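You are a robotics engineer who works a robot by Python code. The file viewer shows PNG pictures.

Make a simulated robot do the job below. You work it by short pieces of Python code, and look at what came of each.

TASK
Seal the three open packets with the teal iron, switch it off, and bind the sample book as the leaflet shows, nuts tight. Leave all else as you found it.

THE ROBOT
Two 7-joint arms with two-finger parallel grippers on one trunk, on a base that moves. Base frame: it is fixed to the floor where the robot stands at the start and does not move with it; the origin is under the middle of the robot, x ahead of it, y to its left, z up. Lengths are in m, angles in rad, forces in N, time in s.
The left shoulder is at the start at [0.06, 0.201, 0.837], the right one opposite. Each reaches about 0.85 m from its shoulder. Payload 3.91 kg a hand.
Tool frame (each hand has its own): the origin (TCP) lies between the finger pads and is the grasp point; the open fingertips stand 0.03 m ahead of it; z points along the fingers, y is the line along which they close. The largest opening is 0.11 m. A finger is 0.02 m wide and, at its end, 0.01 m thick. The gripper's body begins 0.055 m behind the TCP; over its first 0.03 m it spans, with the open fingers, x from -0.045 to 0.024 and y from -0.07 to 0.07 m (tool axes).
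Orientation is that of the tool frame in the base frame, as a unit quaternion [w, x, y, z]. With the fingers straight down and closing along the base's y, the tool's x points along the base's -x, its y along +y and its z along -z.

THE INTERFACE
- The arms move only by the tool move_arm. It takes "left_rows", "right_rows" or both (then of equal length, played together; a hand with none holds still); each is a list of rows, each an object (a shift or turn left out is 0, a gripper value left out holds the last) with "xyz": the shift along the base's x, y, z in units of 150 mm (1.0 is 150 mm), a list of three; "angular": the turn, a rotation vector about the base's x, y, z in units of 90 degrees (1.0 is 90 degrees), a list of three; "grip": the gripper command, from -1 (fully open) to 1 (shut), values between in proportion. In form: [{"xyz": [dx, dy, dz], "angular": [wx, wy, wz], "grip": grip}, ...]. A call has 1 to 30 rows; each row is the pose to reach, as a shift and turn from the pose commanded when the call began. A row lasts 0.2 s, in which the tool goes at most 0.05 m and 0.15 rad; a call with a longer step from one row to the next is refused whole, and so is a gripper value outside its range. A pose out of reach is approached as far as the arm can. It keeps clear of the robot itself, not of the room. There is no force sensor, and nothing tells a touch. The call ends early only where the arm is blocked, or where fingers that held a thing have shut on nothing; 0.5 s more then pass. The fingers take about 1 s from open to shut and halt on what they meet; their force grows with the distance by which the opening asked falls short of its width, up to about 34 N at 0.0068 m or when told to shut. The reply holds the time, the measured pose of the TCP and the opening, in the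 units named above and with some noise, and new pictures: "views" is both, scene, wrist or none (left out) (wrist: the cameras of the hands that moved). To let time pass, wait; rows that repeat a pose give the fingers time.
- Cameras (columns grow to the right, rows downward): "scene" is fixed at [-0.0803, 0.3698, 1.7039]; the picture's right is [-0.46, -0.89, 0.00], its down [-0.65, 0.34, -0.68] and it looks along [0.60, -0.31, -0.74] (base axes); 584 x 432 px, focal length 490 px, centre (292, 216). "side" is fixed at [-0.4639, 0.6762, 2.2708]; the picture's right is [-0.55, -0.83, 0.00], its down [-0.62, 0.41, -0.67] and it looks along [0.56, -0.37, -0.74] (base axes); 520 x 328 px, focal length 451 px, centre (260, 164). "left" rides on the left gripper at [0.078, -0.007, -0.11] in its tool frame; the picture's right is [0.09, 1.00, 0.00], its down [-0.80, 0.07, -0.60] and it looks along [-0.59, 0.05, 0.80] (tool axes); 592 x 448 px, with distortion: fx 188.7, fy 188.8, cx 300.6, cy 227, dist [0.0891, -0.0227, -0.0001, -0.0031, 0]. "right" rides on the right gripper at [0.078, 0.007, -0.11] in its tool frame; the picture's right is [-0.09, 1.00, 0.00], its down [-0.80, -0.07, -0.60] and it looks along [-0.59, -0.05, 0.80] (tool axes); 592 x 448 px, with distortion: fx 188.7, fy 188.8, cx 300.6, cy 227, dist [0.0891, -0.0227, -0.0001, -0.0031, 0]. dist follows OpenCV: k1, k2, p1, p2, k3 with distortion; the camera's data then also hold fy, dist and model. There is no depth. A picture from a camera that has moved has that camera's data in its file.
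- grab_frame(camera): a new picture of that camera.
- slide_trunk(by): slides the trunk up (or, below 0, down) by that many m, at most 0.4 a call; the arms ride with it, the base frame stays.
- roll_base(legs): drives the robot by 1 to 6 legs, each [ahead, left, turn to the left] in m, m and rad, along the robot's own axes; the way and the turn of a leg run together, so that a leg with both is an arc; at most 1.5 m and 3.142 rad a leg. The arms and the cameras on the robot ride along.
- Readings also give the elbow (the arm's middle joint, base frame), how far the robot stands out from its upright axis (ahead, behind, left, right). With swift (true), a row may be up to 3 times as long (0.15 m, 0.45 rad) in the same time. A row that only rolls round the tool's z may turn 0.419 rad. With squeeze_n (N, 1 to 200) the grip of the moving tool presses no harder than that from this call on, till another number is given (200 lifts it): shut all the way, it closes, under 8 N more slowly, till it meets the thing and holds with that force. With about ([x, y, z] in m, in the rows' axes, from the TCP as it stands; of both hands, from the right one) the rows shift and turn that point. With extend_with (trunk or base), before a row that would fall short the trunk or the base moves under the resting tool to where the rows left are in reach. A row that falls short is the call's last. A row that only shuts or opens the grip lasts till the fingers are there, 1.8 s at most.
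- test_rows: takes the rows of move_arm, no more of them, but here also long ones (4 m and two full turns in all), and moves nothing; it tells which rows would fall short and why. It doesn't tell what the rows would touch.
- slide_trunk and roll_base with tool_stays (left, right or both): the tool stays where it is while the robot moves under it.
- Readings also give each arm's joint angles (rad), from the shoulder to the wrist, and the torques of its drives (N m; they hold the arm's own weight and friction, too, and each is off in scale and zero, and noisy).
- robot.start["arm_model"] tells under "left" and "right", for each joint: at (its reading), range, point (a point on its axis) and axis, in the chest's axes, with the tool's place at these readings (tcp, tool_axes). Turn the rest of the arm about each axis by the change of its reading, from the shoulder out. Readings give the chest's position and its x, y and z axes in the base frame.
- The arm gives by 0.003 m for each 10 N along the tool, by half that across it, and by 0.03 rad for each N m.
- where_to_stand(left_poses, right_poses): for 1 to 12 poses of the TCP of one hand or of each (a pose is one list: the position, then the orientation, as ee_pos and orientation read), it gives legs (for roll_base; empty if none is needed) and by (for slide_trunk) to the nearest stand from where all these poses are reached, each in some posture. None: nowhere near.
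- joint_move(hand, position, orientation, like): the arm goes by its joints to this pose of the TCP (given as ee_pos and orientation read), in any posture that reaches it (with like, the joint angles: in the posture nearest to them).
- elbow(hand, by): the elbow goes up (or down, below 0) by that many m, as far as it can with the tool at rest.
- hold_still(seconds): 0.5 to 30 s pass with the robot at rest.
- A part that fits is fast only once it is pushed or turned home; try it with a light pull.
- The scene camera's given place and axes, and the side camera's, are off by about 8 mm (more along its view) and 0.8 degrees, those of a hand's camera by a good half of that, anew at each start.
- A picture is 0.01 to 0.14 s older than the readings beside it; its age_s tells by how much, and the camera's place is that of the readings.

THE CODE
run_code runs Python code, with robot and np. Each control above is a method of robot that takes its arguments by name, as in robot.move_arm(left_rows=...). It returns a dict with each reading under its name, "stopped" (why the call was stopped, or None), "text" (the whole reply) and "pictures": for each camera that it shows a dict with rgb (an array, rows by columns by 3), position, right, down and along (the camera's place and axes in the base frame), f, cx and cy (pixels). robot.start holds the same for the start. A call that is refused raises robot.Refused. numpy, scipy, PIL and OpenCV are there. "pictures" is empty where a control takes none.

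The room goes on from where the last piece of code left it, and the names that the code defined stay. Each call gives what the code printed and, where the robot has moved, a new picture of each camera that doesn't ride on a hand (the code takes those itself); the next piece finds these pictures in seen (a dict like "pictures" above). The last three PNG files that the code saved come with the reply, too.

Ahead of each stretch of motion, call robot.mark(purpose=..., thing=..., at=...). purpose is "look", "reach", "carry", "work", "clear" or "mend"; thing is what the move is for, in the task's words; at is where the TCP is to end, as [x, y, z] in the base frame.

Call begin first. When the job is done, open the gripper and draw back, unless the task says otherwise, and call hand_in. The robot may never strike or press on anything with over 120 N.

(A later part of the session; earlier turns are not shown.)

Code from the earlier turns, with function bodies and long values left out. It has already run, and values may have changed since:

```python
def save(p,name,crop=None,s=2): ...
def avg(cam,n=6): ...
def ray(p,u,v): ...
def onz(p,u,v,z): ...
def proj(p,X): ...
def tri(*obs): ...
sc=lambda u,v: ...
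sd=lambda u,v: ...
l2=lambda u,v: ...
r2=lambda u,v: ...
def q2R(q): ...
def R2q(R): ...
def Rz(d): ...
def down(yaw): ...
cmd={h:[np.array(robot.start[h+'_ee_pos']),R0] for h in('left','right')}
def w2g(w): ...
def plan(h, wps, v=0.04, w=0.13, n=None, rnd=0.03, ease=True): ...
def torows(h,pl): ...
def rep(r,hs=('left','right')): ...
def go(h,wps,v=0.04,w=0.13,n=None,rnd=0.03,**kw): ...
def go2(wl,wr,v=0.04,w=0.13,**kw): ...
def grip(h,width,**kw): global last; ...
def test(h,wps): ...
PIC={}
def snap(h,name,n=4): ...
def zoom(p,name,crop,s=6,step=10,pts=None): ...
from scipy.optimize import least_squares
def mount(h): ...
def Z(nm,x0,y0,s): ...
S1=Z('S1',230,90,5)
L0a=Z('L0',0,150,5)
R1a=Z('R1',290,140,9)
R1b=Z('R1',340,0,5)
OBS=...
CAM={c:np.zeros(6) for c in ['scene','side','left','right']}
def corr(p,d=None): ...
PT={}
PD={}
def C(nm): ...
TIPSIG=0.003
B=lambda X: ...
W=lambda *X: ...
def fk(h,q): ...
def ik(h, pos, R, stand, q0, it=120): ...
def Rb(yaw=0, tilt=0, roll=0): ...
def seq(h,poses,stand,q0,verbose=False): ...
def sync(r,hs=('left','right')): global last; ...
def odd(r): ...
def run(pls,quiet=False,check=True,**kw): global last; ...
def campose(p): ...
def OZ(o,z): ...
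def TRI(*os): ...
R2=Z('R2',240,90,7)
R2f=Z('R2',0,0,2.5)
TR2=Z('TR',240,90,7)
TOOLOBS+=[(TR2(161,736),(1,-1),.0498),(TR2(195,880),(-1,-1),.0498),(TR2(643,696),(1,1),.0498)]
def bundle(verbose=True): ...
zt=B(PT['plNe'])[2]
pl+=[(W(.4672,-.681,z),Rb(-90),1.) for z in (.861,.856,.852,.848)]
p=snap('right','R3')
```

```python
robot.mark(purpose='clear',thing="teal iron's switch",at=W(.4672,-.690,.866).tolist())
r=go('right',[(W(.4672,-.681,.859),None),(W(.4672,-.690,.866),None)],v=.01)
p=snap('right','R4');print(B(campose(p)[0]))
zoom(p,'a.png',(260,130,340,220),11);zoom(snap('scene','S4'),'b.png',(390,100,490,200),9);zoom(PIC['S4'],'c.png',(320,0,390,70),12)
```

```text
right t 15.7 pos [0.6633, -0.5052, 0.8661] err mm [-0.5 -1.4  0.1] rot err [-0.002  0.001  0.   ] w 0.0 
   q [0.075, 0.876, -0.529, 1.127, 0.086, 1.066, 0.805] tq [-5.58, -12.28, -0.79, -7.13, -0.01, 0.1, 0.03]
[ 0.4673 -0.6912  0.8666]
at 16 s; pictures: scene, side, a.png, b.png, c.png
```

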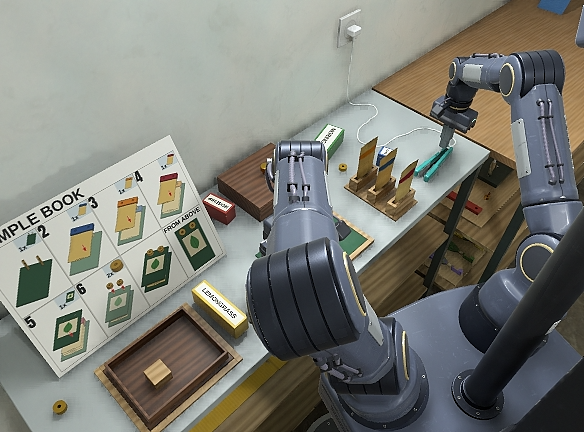

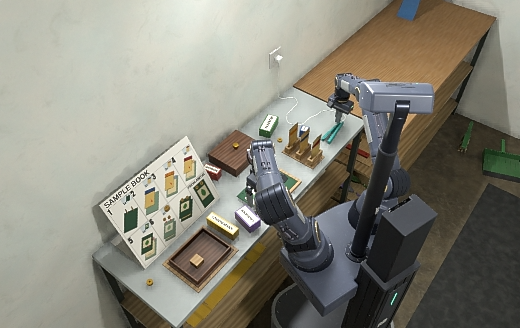

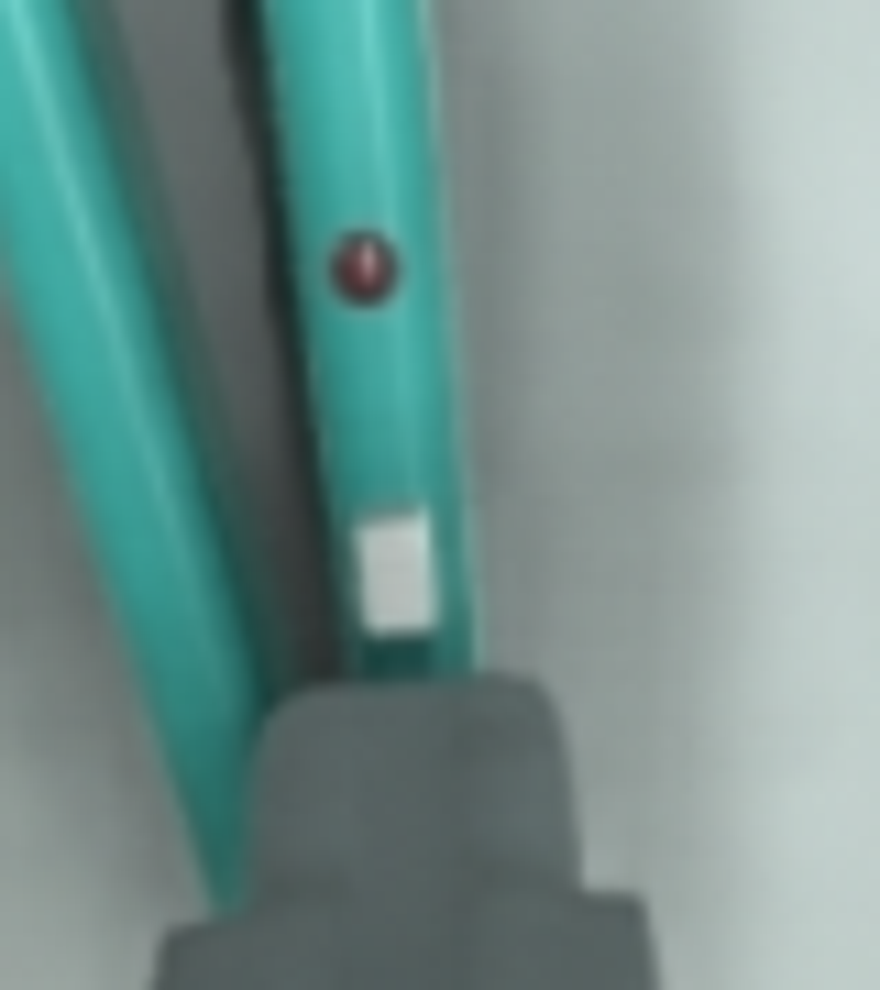

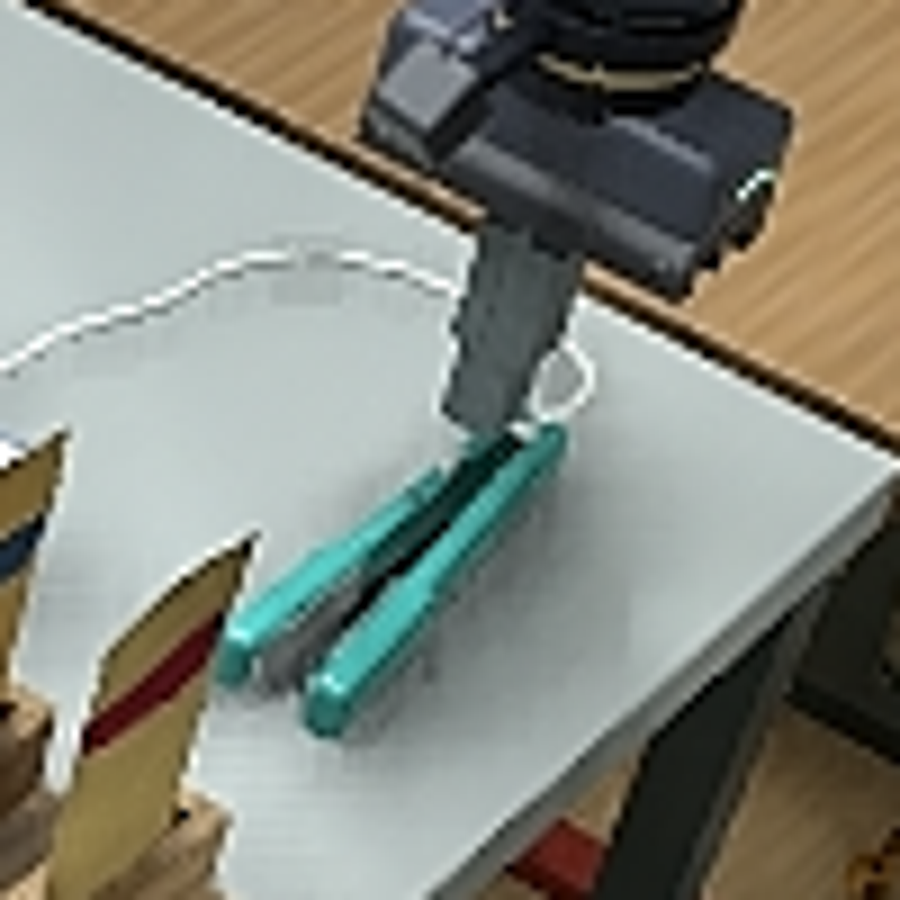

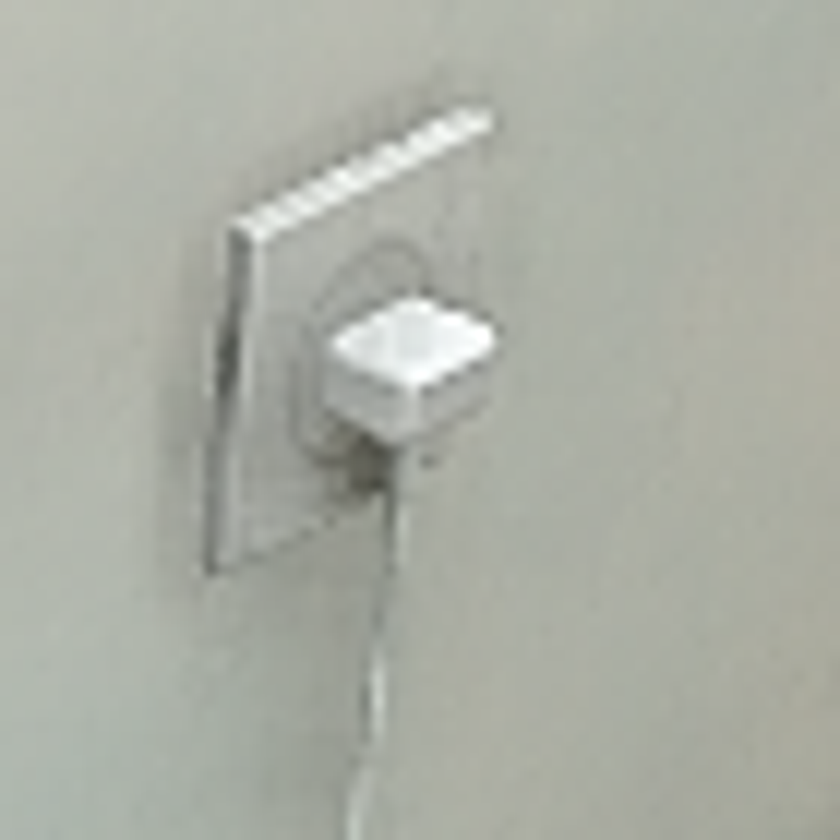

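```python
robot.mark(purpose='work',thing="teal iron's switch",at=W(.4668,-.680,.8525).tolist())
pl=[(W(.467,v,z),Rb(-90),1.) for v,z in [(-.689,.860),(-.688,.855),(-.688,.8525),(-.686,.8525),(-.683,.8525),(-.680,.8525)]]
r=run({'right':pl})
p=snap('right','R5');print(B(campose(p)[0]))
zoom(p,'a.png',(260,130,340,220),11);zoom(snap('scene','S5'),'b.png',(390,100,490,200),9)
```

```text
right t 17.2 pos [0.6609, -0.4967, 0.8556] err mm [ 0.5 -2.3  3.1] rot err [-0.005 -0.004 -0.003] w 0.0 
   q [0.058, 0.878, -0.531, 1.173, 0.084, 1.021, 0.82] tq [-6.27, -9.77, 0.87, -3.57, 0.54, 0.71, 0.03]
[ 0.4673 -0.6815  0.8563]
at 17 s; pictures: scene, side, a.png, b.png
```

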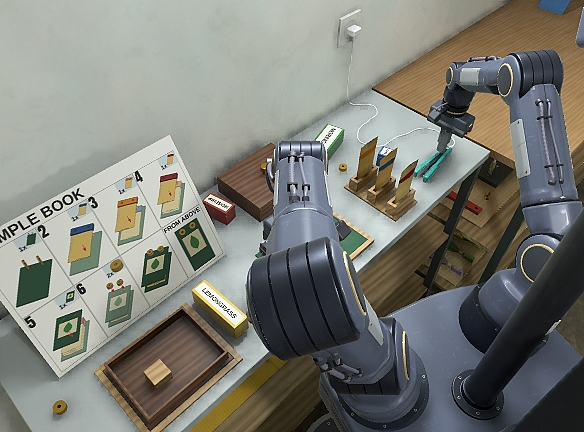

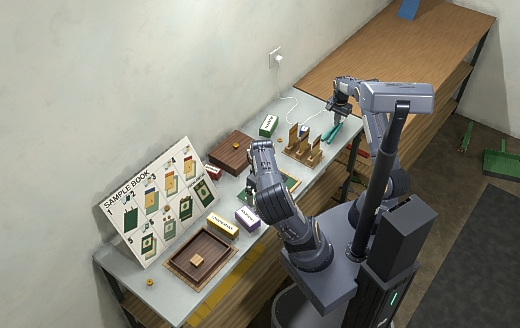

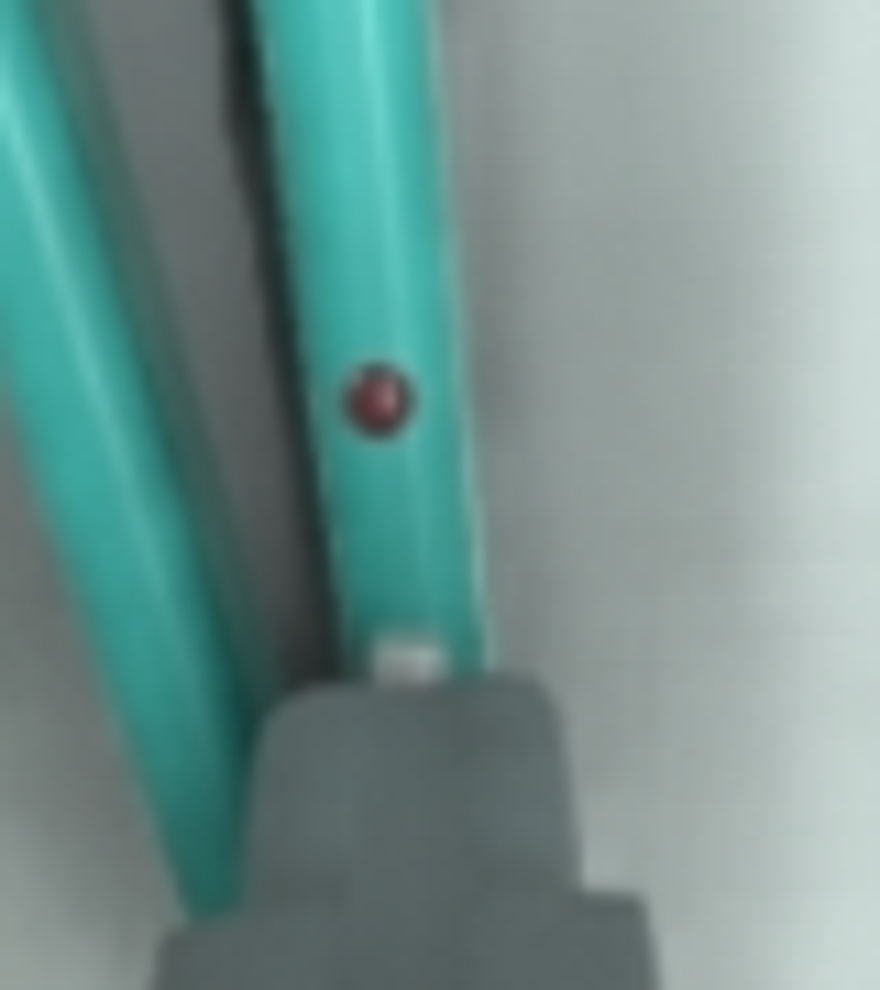

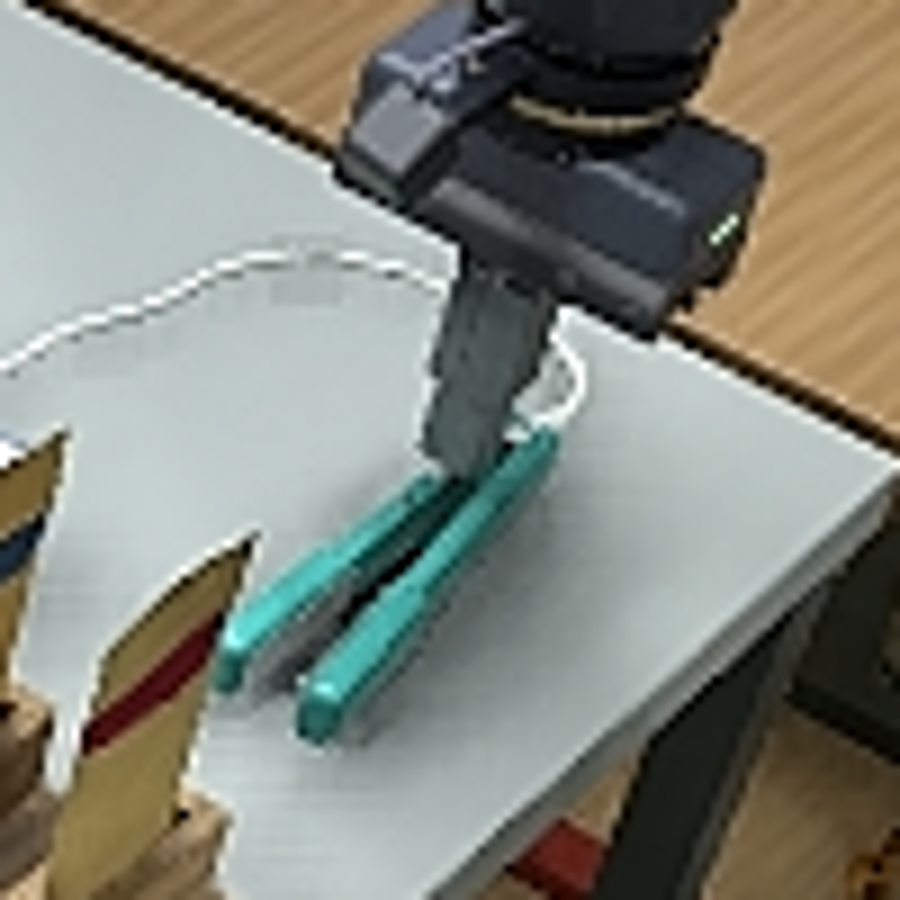

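```python
robot.mark(purpose='work',thing="teal iron's switch",at=W(.467,-.692,.8525).tolist())
pl=[(W(.467,v,z),Rb(-90),1.) for v,z in [(-.684,.8525),(-.688,.8525),(-.692,.8525)]]
r=run({'right':pl})
p=snap('right','R6');print(B(campose(p)[0]))
zoom(p,'a.png',(260,130,340,220),11);zoom(snap('scene','S6'),'b.png',(390,100,490,200),9)
```

```text
right t 18.0 pos [0.6646, -0.5034, 0.8553] err mm [0.4 2.3 2.8] rot err [-0.     0.003  0.002] w 0.0 
   q [0.082, 0.894, -0.524, 1.131, 0.091, 1.051, 0.805] tq [-3.97, -10.84, -1.29, -6.89, -0.27, -0.95, 0.0]
[ 0.4684 -0.6877  0.8568]
at 18 s; pictures: scene, side, a.png, b.png
```

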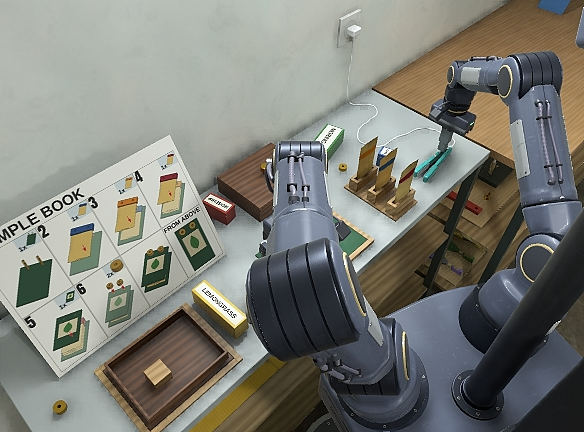

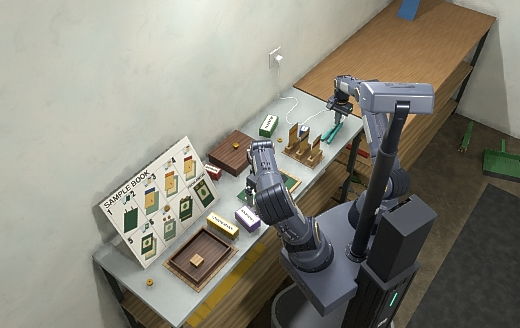

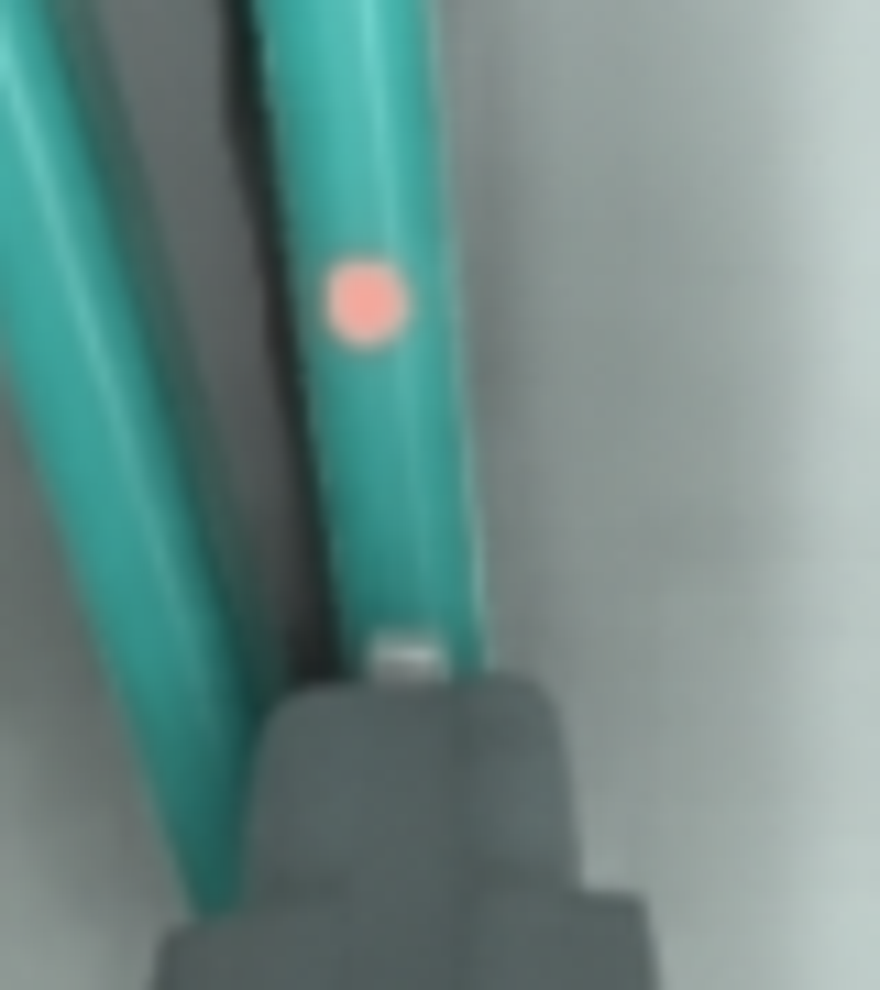

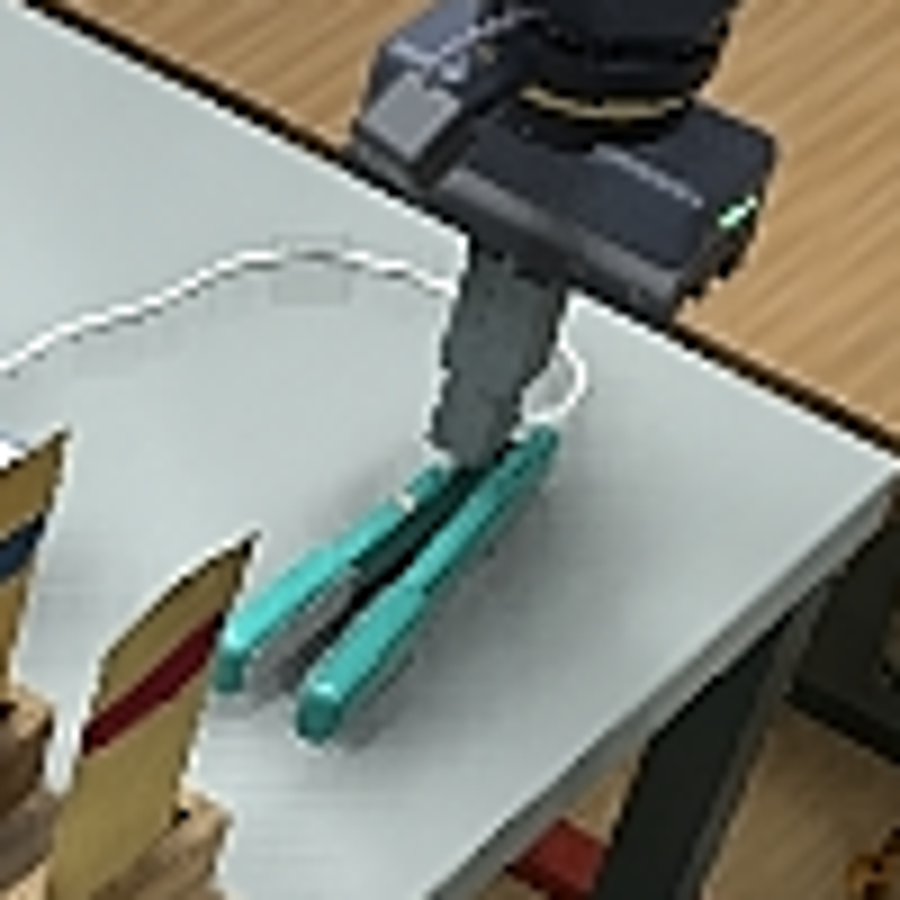

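```python
T_ON=17.8
ax=np.array([-np.sin(np.radians(3.2)),np.cos(np.radians(3.2)),0]);hg=np.array([.4602,-.7107,0])
g=hg+ax*.072
robot.mark(purpose='reach',thing="teal iron",at=W(g[0],g[1],.834).tolist())
pl=[(W(.467,-.691,.858),Rb(-90),1.),(W(.467,-.690,.864),Rb(-90),1.)]
sv=cmd['right'];cmd['right']=list(pl[-1][:2]);pl+=plan('right',[(W(g[0],g[1],.862),Rb(-86.8),.055)],n=4);cmd['right']=sv
r=run({'right':pl})
p=snap('right','R7');print(B(campose(p)[0]))
zoom(p,'a.png',(180,0,400,280),4.5,pts=[W(hg+[0,0,.823]),W(g+[0,0,.821]),W(hg+ax*.088+[0,0,.821]),W(hg+ax*.144+[0,0,.821])])
print('stripe',TRI(R1b(432,388),S1(922,391)),TRI(R1b(403,385),S1(918,409)),TRI(R1b(1003,683),S1(729,277)))
```

```text
right t 20.4 pos [0.6365, -0.4587, 0.8603] err mm [-0.4  0.1 -1.7] rot err [-0.002  0.004 -0.001] w 0.0553 
   q [-0.031, 0.801, -0.534, 1.353, 0.051, 0.942, 0.827] tq [-5.44, -11.18, -0.3, -6.9, 0.07, 0.08, -0.01]
[ 0.4551 -0.6388  0.859 ]
stripe (array([ 0.4329, -0.4746,  0.9124]), array([0.1, 0.1])) (array([ 0.4327, -0.4739,  0.9017]), array([0.7, 0.7])) (array([ 0.5523, -0.4739,  0.9148]), array([1., 1.]))
at 20 s; pictures: scene, side, a.png
```

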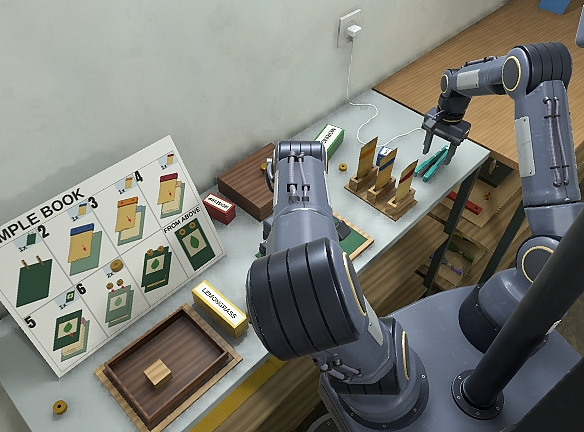

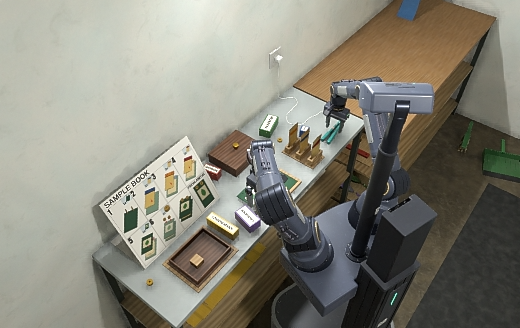

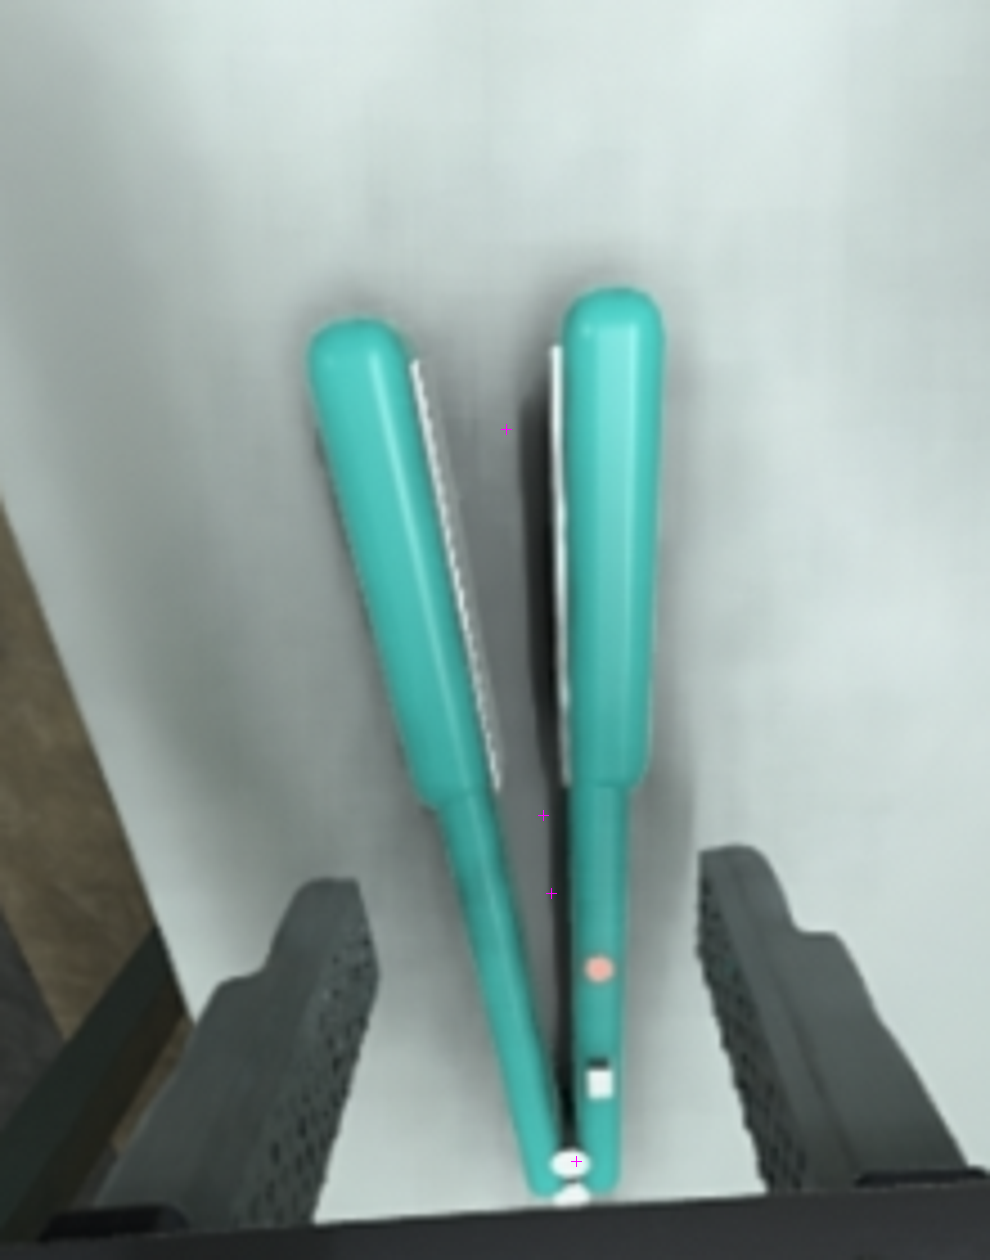

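```python
def CC(nm):
    # picture with pose from the commanded pose (free air)
    p=dict(PIC[nm]);m=PIC['TL' if p['cam']=='left' else 'TR'];t,R=p['cmd']
    p['position']=t+R.apply(m['position'])
    for k in('right','down','along'):p[k]=R.apply(m[k])
    return corr(p)
def OZc(o,z): return B(onz(CC(o[0]),o[1],o[2],z))
R7=Z('R7',180,0,4.5)
F={n:OZc(R7(*uv),z) for n,uv,z in [('nt',(418,360),.821),('ne',(501,790),.821),('ft',(552,347),.821),('fe',(564,785),.821),('h',(571,1163),.823),('lamp',(599,969),.8225),('sw',(599,1084),.8255),('on',(440,820),.818),('of',(630,800),.818),('tipn',(358,320),.816),('tipf',(617,288),.816),('on2',(528,1180),.818),('of2',(620,1175),.818)]}
for n in F: print(n,F[n],np.linalg.norm((F[n]-F['h'])[:2]))
d=(F['nt']+F['ft'])/2-F['h'];print(np.degrees(np.arctan2(-d[0],d[1])))
```

```text
nt [ 0.4447 -0.567   0.821 ] 0.14632272140793434
ne [ 0.4513 -0.6228  0.821 ] 0.09010451030508121
ft [ 0.4618 -0.5662  0.821 ] 0.1461032076052103
fe [ 0.4621 -0.6223  0.821 ] 0.09000467460875164
h [ 0.462  -0.7123  0.823 ] 0.0
lamp [ 0.4682 -0.6589  0.8225] 0.05377143631822052
sw [ 0.4682 -0.6861  0.8255] 0.02696776735176429
on [ 0.4399 -0.6292  0.818 ] 0.08599455261817975
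of [ 0.4737 -0.6266  0.818 ] 0.08652640275860031
tipn [ 0.437 -0.563  0.816] 0.1513574542232129
tipf [ 0.4702 -0.5609  0.816 ] 0.15163352066065386
on2 [ 0.4514 -0.723   0.818 ] 0.015058864266312656
of2 [ 0.474  -0.7221  0.818 ] 0.015473617028405388
3.4456027620192793
at 20 s; pictures: none, as the robot has not moved
```

```python
IA=3.45;ax=np.array([-np.sin(np.radians(IA)),np.cos(np.radians(IA)),0]);hg=np.array([.462,-.7123,0])
g=hg+ax*.074;G_IRON=np.array([g[0],g[1],.8335])
robot.mark(purpose='reach',thing="teal iron",at=W(G_IRON).tolist())
r=go('right',[(W(G_IRON),Rb(-90+IA),.048)],v=.012)
grip('right',.031)
p=snap('right','R8')
zoom(p,'a.png',(180,0,400,280),4.5)
```

```text
right t 22.0 pos [0.6389, -0.4589, 0.8324] err mm [ 0.8 -0.9 -1.1] rot err [-0.006 -0.001 -0.002] w 0.0476 
   q [-0.007, 0.852, -0.52, 1.351, 0.063, 0.887, 0.819] tq [-5.9, -12.14, -0.79, -6.13, -0.03, -0.01, 0.04]
right t 23.0 width 0.0314 None
at 23 s; pictures: scene, side, a.png
```

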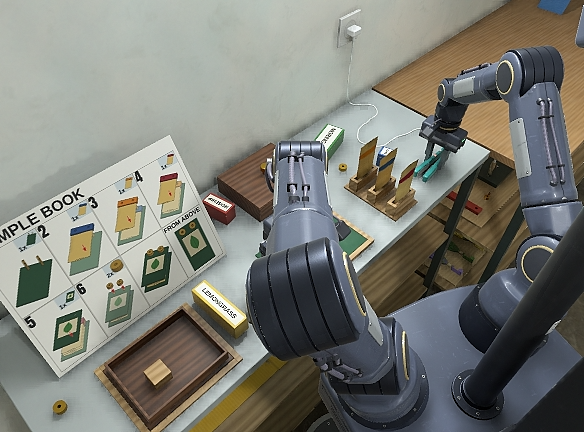

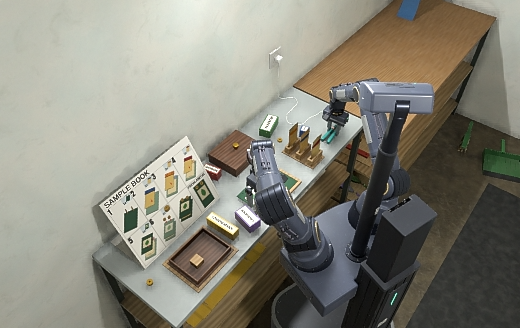

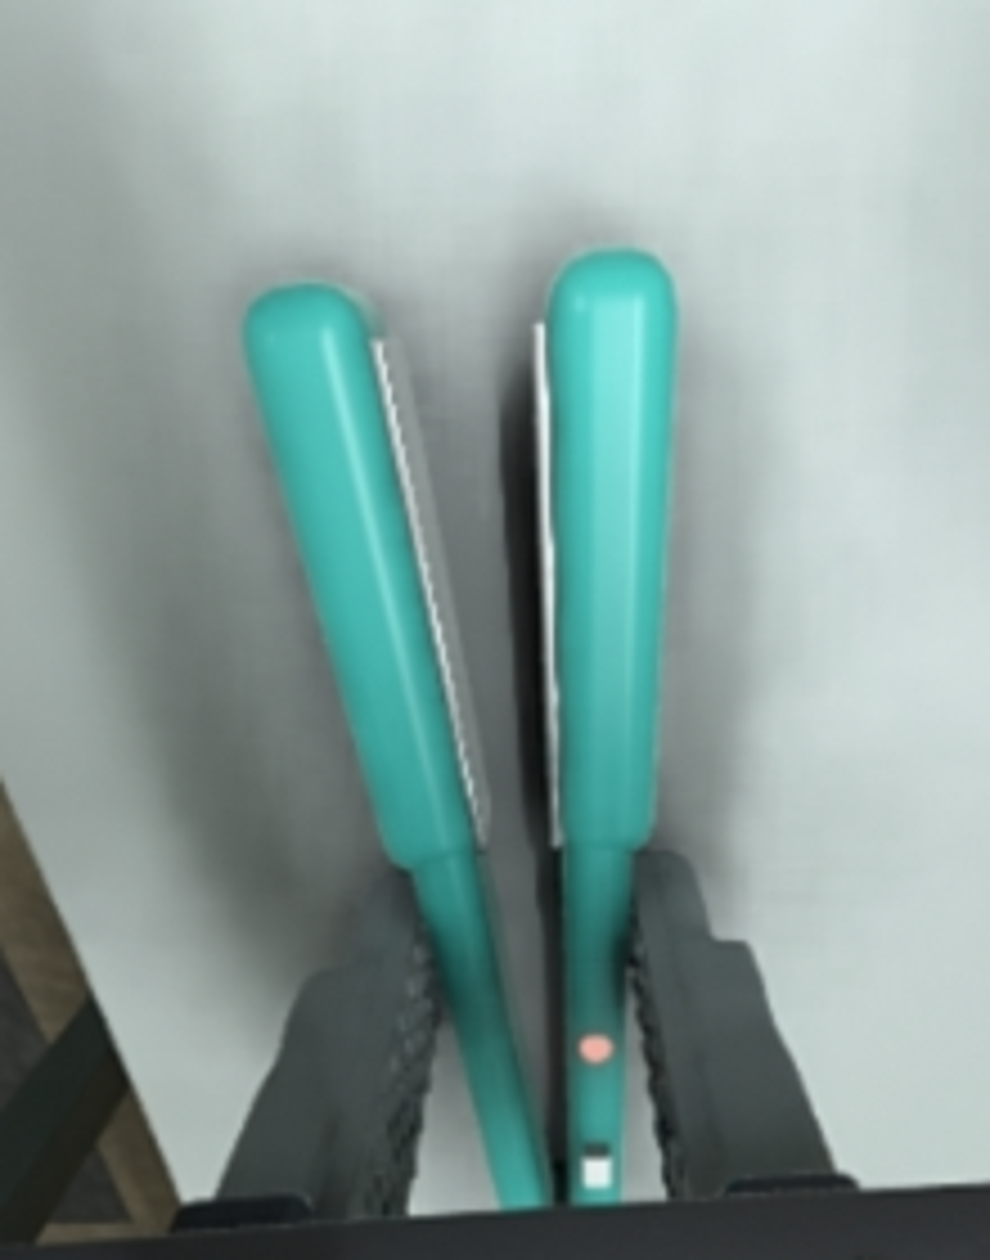

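```python
def TZ(o,z):
    h=PIC[o[0]]['cam'];return onz(C('TL' if h=='left' else 'TR'),o[1],o[2],z)
R8=Z('R8',180,0,4.5)
for n,uv in [('nt',(383,341)),('ne',(485,846)),('ft',(535,324)),('fe',(553,846))]: print(n,TZ(R8(*uv),.0125))
print(TZ(R8(595,1048),.011))
```

```text
nt [ 0.0738 -0.0076  0.0125]
ne [ 0.0194 -0.0048  0.0125]
ft [0.0739 0.0077 0.0125]
fe [0.0186 0.0048 0.0125]
[-0.0176  0.0089  0.011 ]
at 23 s; pictures: none, as the robot has not moved
```

```python
robot.mark(purpose='carry',thing="teal iron",at=W(.431,-.565,.953).tolist())
r=go('right',[(W(G_IRON+[0,.003,.03]),None)],v=.015)
p=snap('right','R9')
zoom(p,'a.png',(180,0,400,280),4.5);zoom(snap('scene','S9'),'b.png',(390,100,490,200),9)
```

```text
right t 24.2 pos [0.637, -0.4549, 0.865] err mm [-0.1  0.3  1.5] rot err [-0.006 -0.001  0.   ] w 0.0314 
   q [-0.047, 0.794, -0.536, 1.354, 0.045, 0.948, 0.834] tq [-5.98, -11.83, -0.88, -7.35, -0.07, 0.09, 0.05]
at 24 s; pictures: scene, side, a.png, b.png
```

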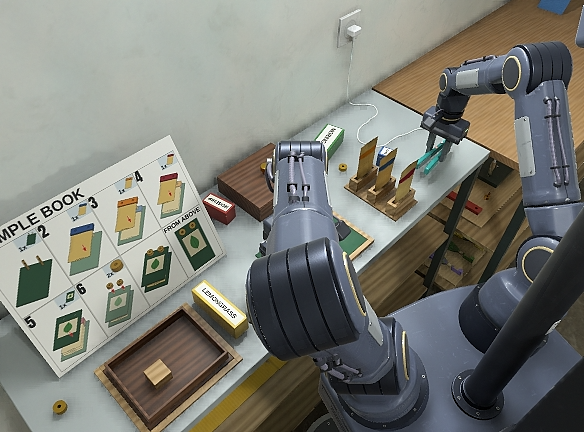

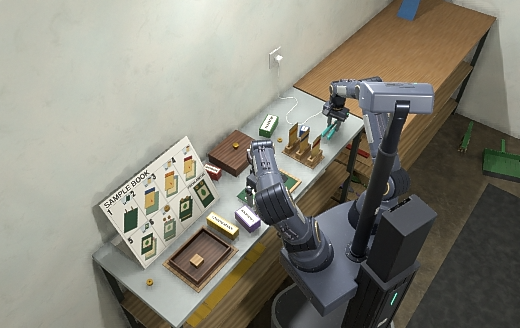

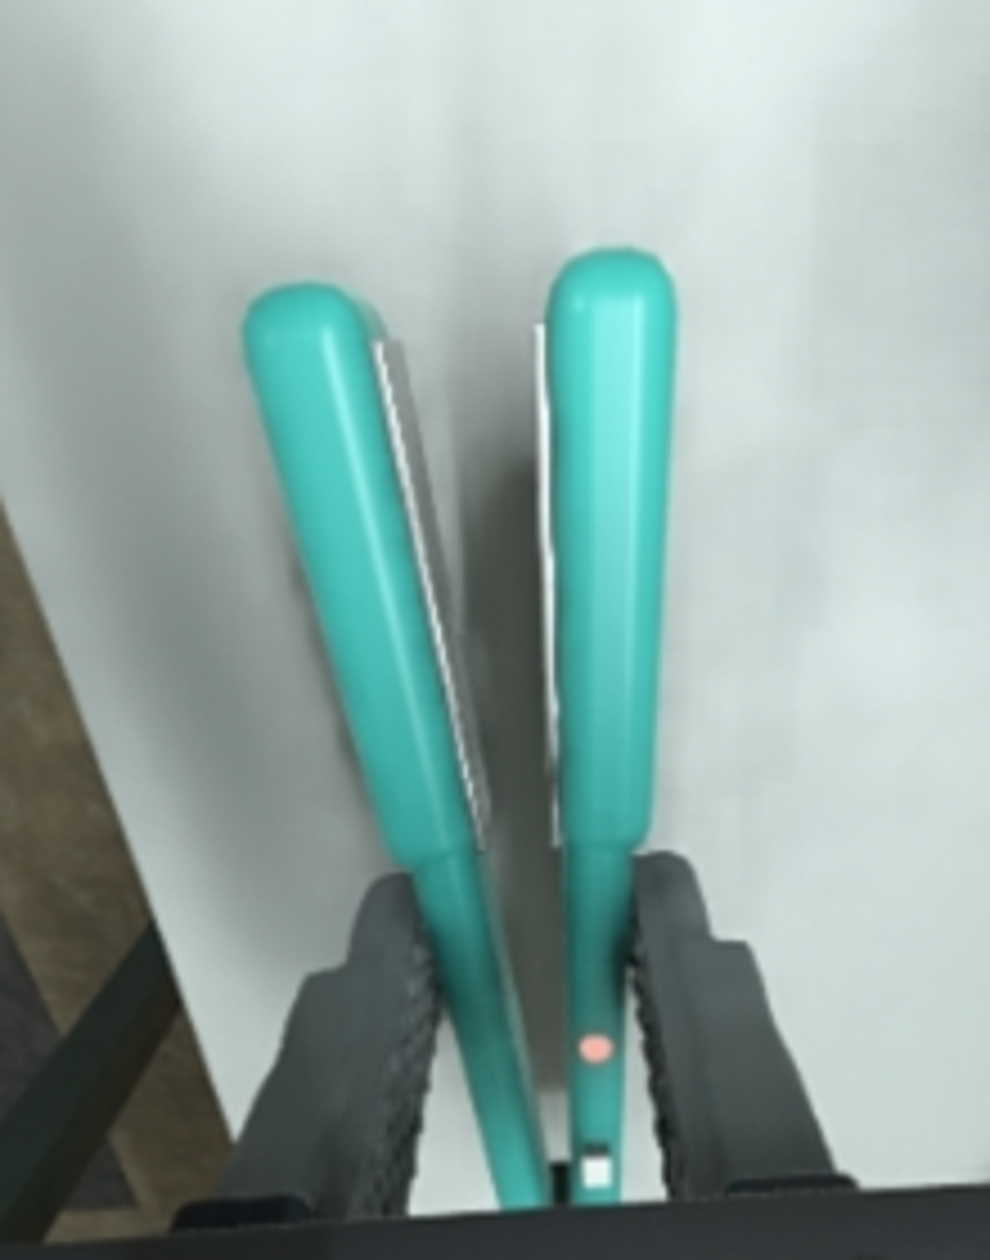

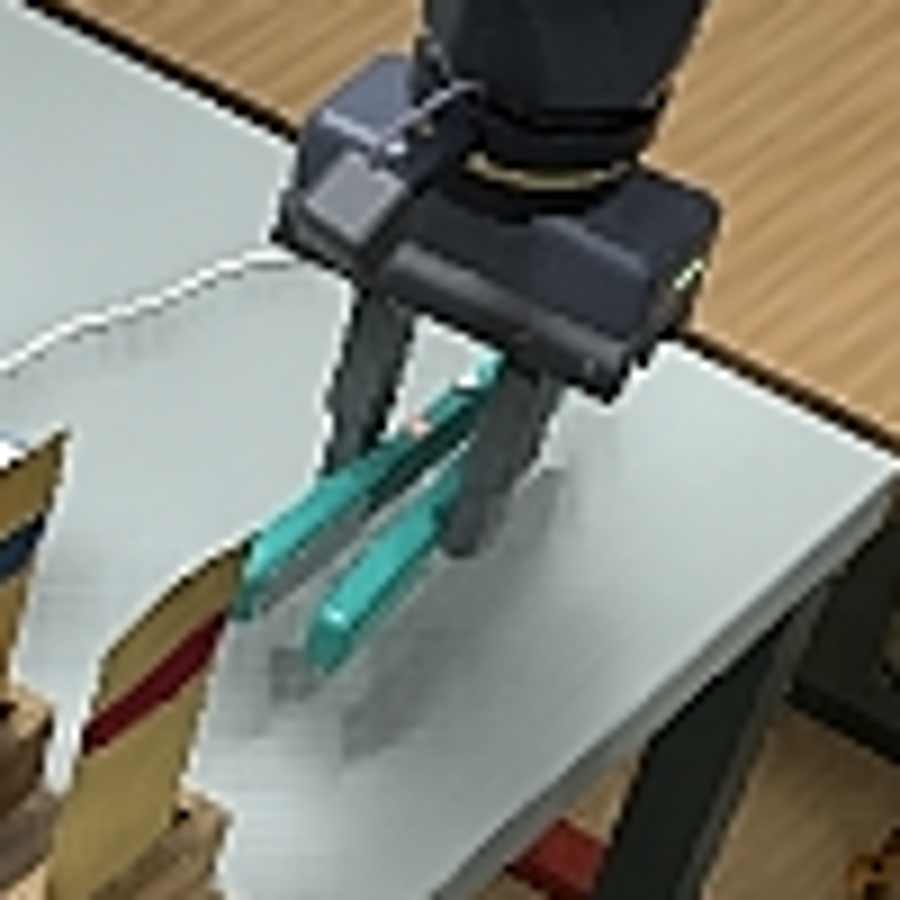

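```python
r=go('right',[(W(.440,-.605,.94),Rb(-89)),(W(.432,-.563,.953),Rb(-90))],v=.03)
p=snap('right','R10')
save(p,'a.png',s=2.5);zoom(snap('scene','S10'),'b.png',(340,110,470,230),8);zoom(snap('left','L10'),'c.png',(0,120,200,320),5)
```

```text
right t 25.9 pos [0.5915, -0.3953, 0.9543] err mm [ 1.8 -0.5  1.3] rot err [-0.008 -0.004  0.005] w 0.0314 
   q [-0.319, 0.55, -0.618, 1.552, -0.049, 1.045, 1.051] tq [-4.37, -8.33, 0.34, -7.74, 0.08, 0.1, 0.0]
at 26 s; pictures: scene, side, a.png, b.png, c.png
```

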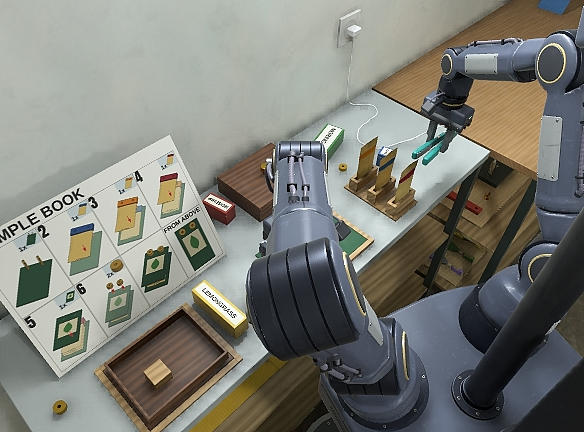

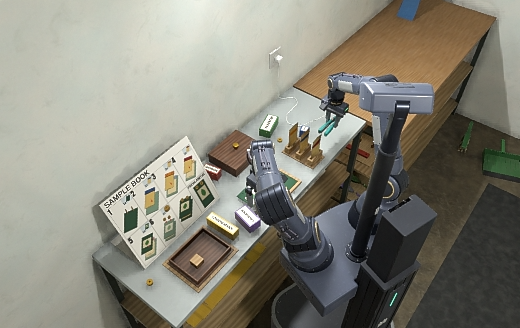

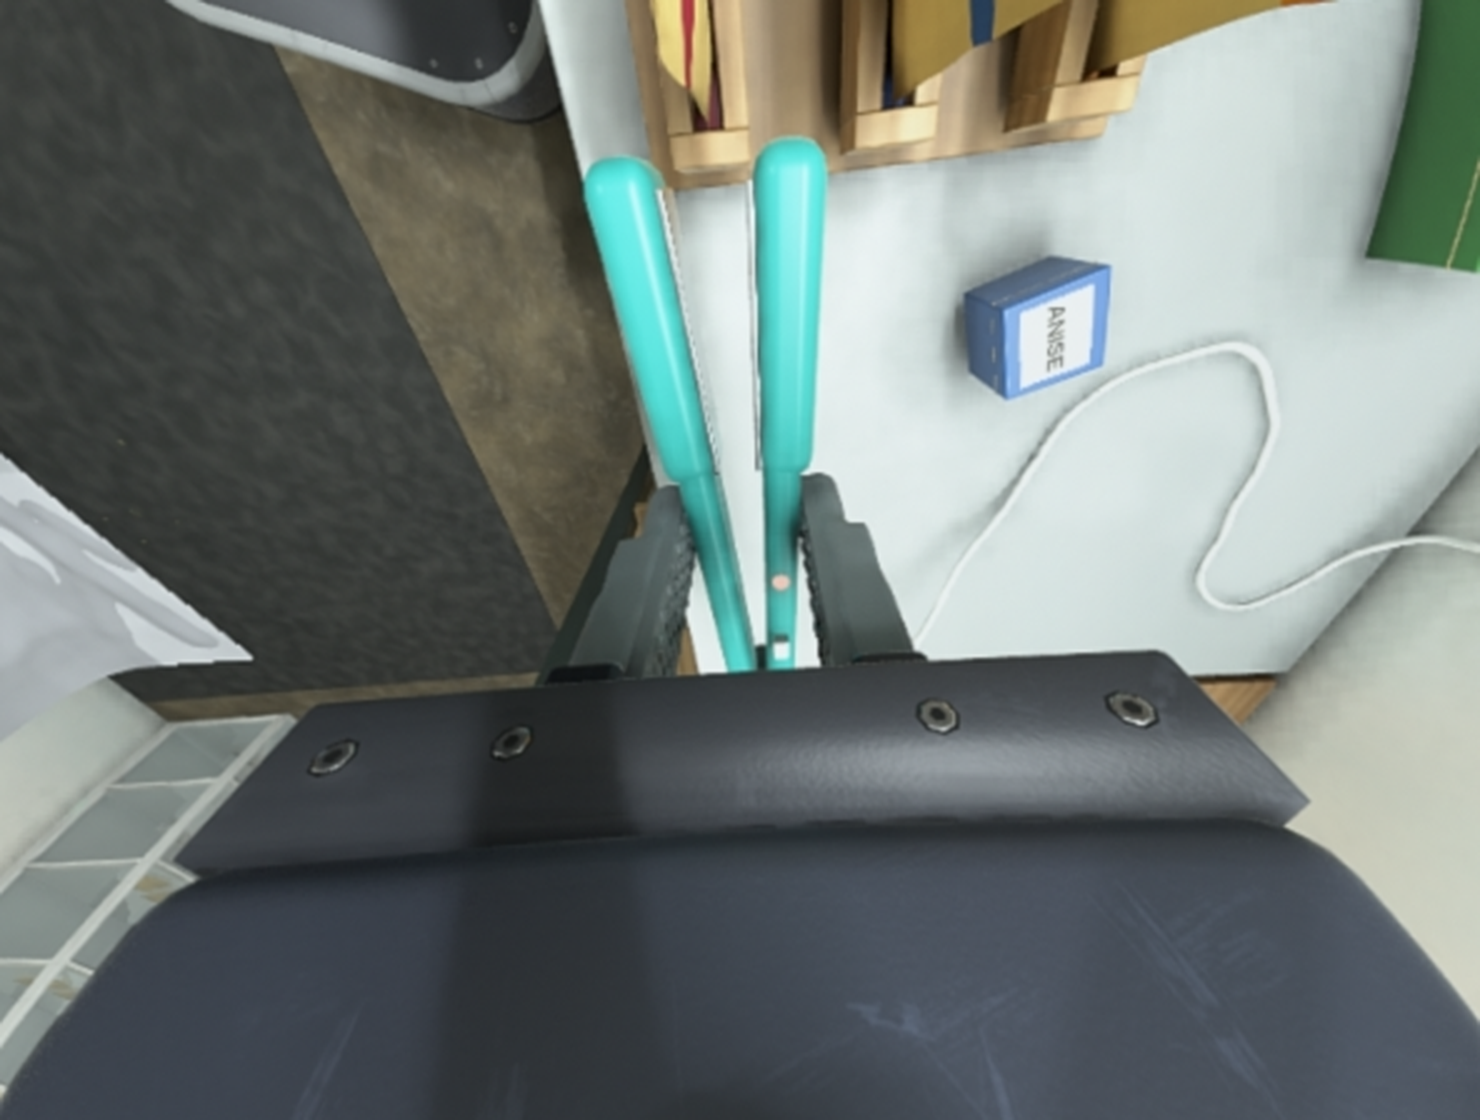

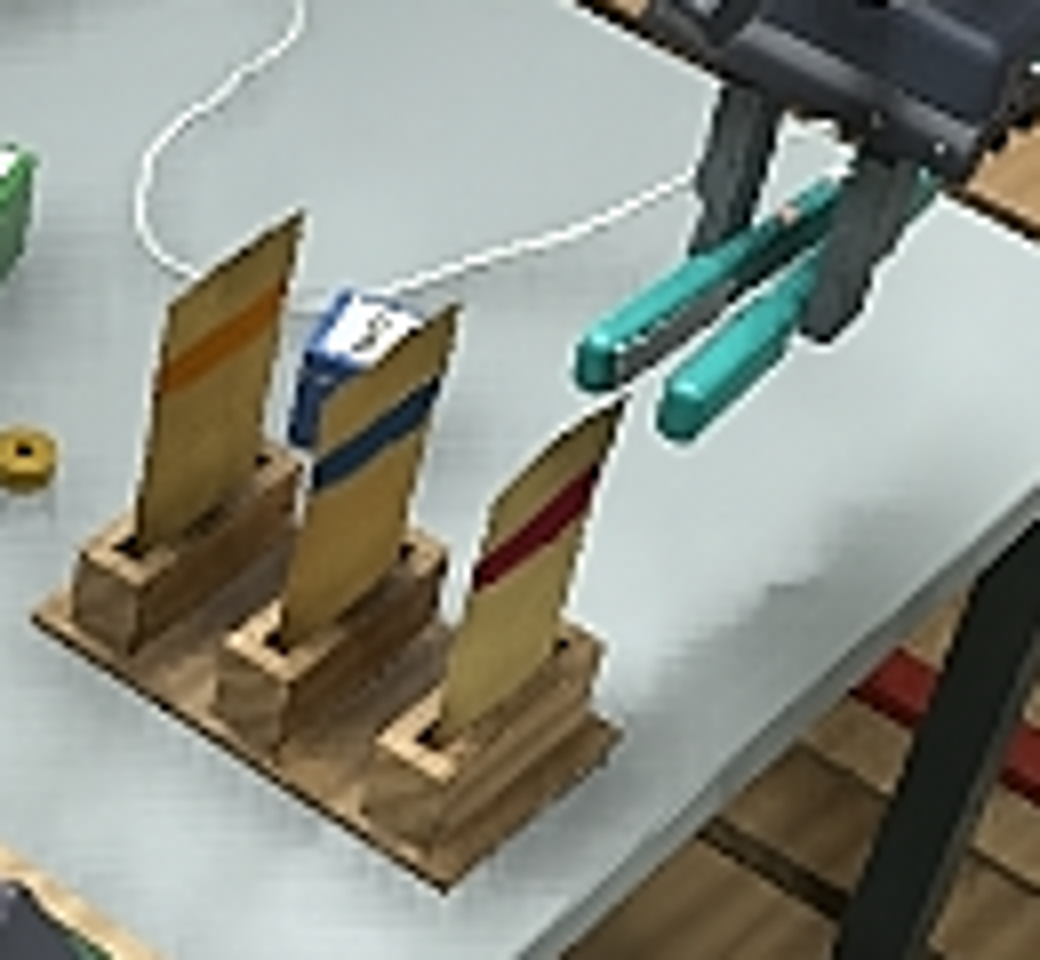

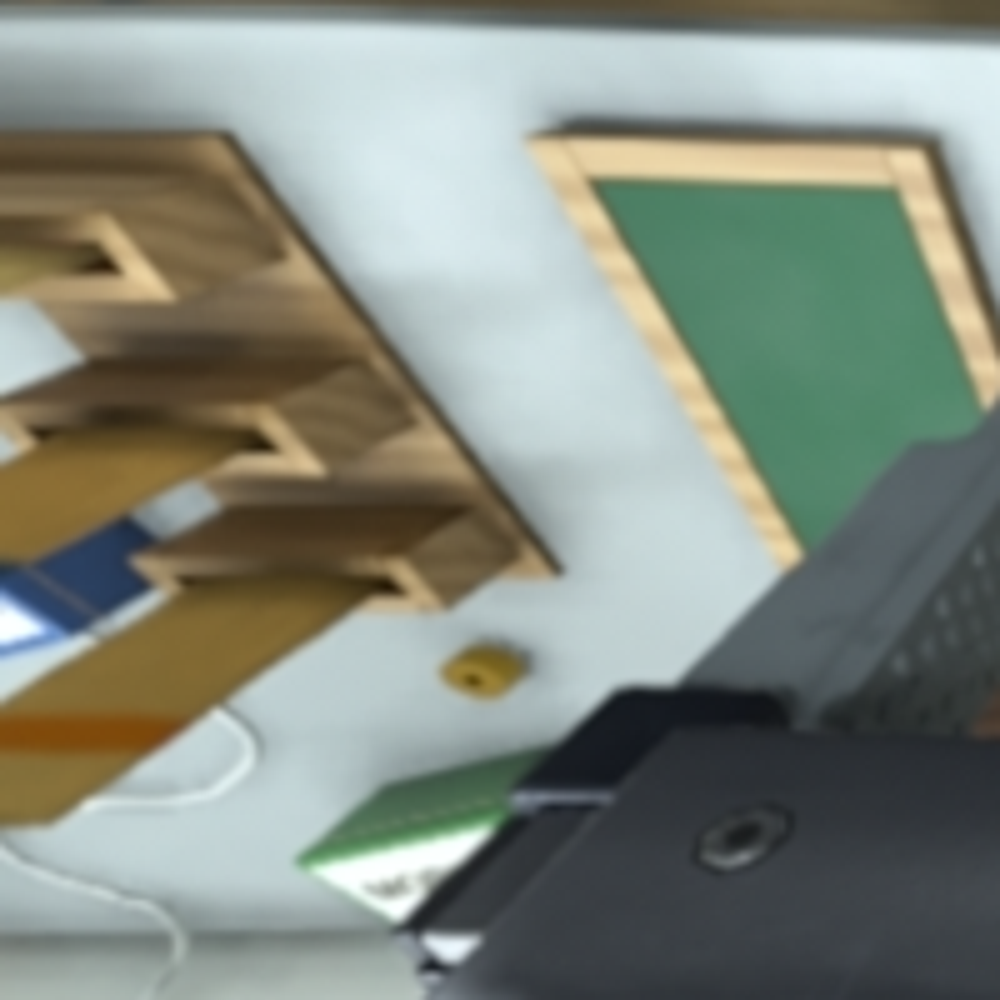

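```python
def lamp():
    p=robot.grab_frame(camera='right')['pictures']['right']; return np.asarray(p['rgb'])[231:234,311:314].reshape(-1,3).mean(0).round()
c0=lamp();print(c0)
robot.mark(purpose='work',thing="teal iron (let it heat)",at=cmd['right'][0].tolist())
for i in range(6):
    r=robot.hold_still(seconds=5);last=r;c=lamp();print(r['time'],c,B(r['right_ee_pos']))
    if np.abs(c-c0).max()>40: break
p=snap('right','R11');zoom(p,'a.png',(180,0,400,280),4.5)
```

```text
[239. 212. 199.]
30.9 [232. 207. 194.] [ 0.4337 -0.5642  0.9541]
35.9 [232. 206. 193.] [ 0.4337 -0.5642  0.9541]
40.9 [233. 207. 194.] [ 0.4337 -0.5642  0.9541]
45.9 [240. 214. 201.] [ 0.4337 -0.5642  0.9541]
50.9 [246. 220. 206.] [ 0.4337 -0.5642  0.9541]
55.9 [221. 196. 184.] [ 0.4337 -0.5642  0.9541]
at 56 s; pictures: scene, side, a.png
```

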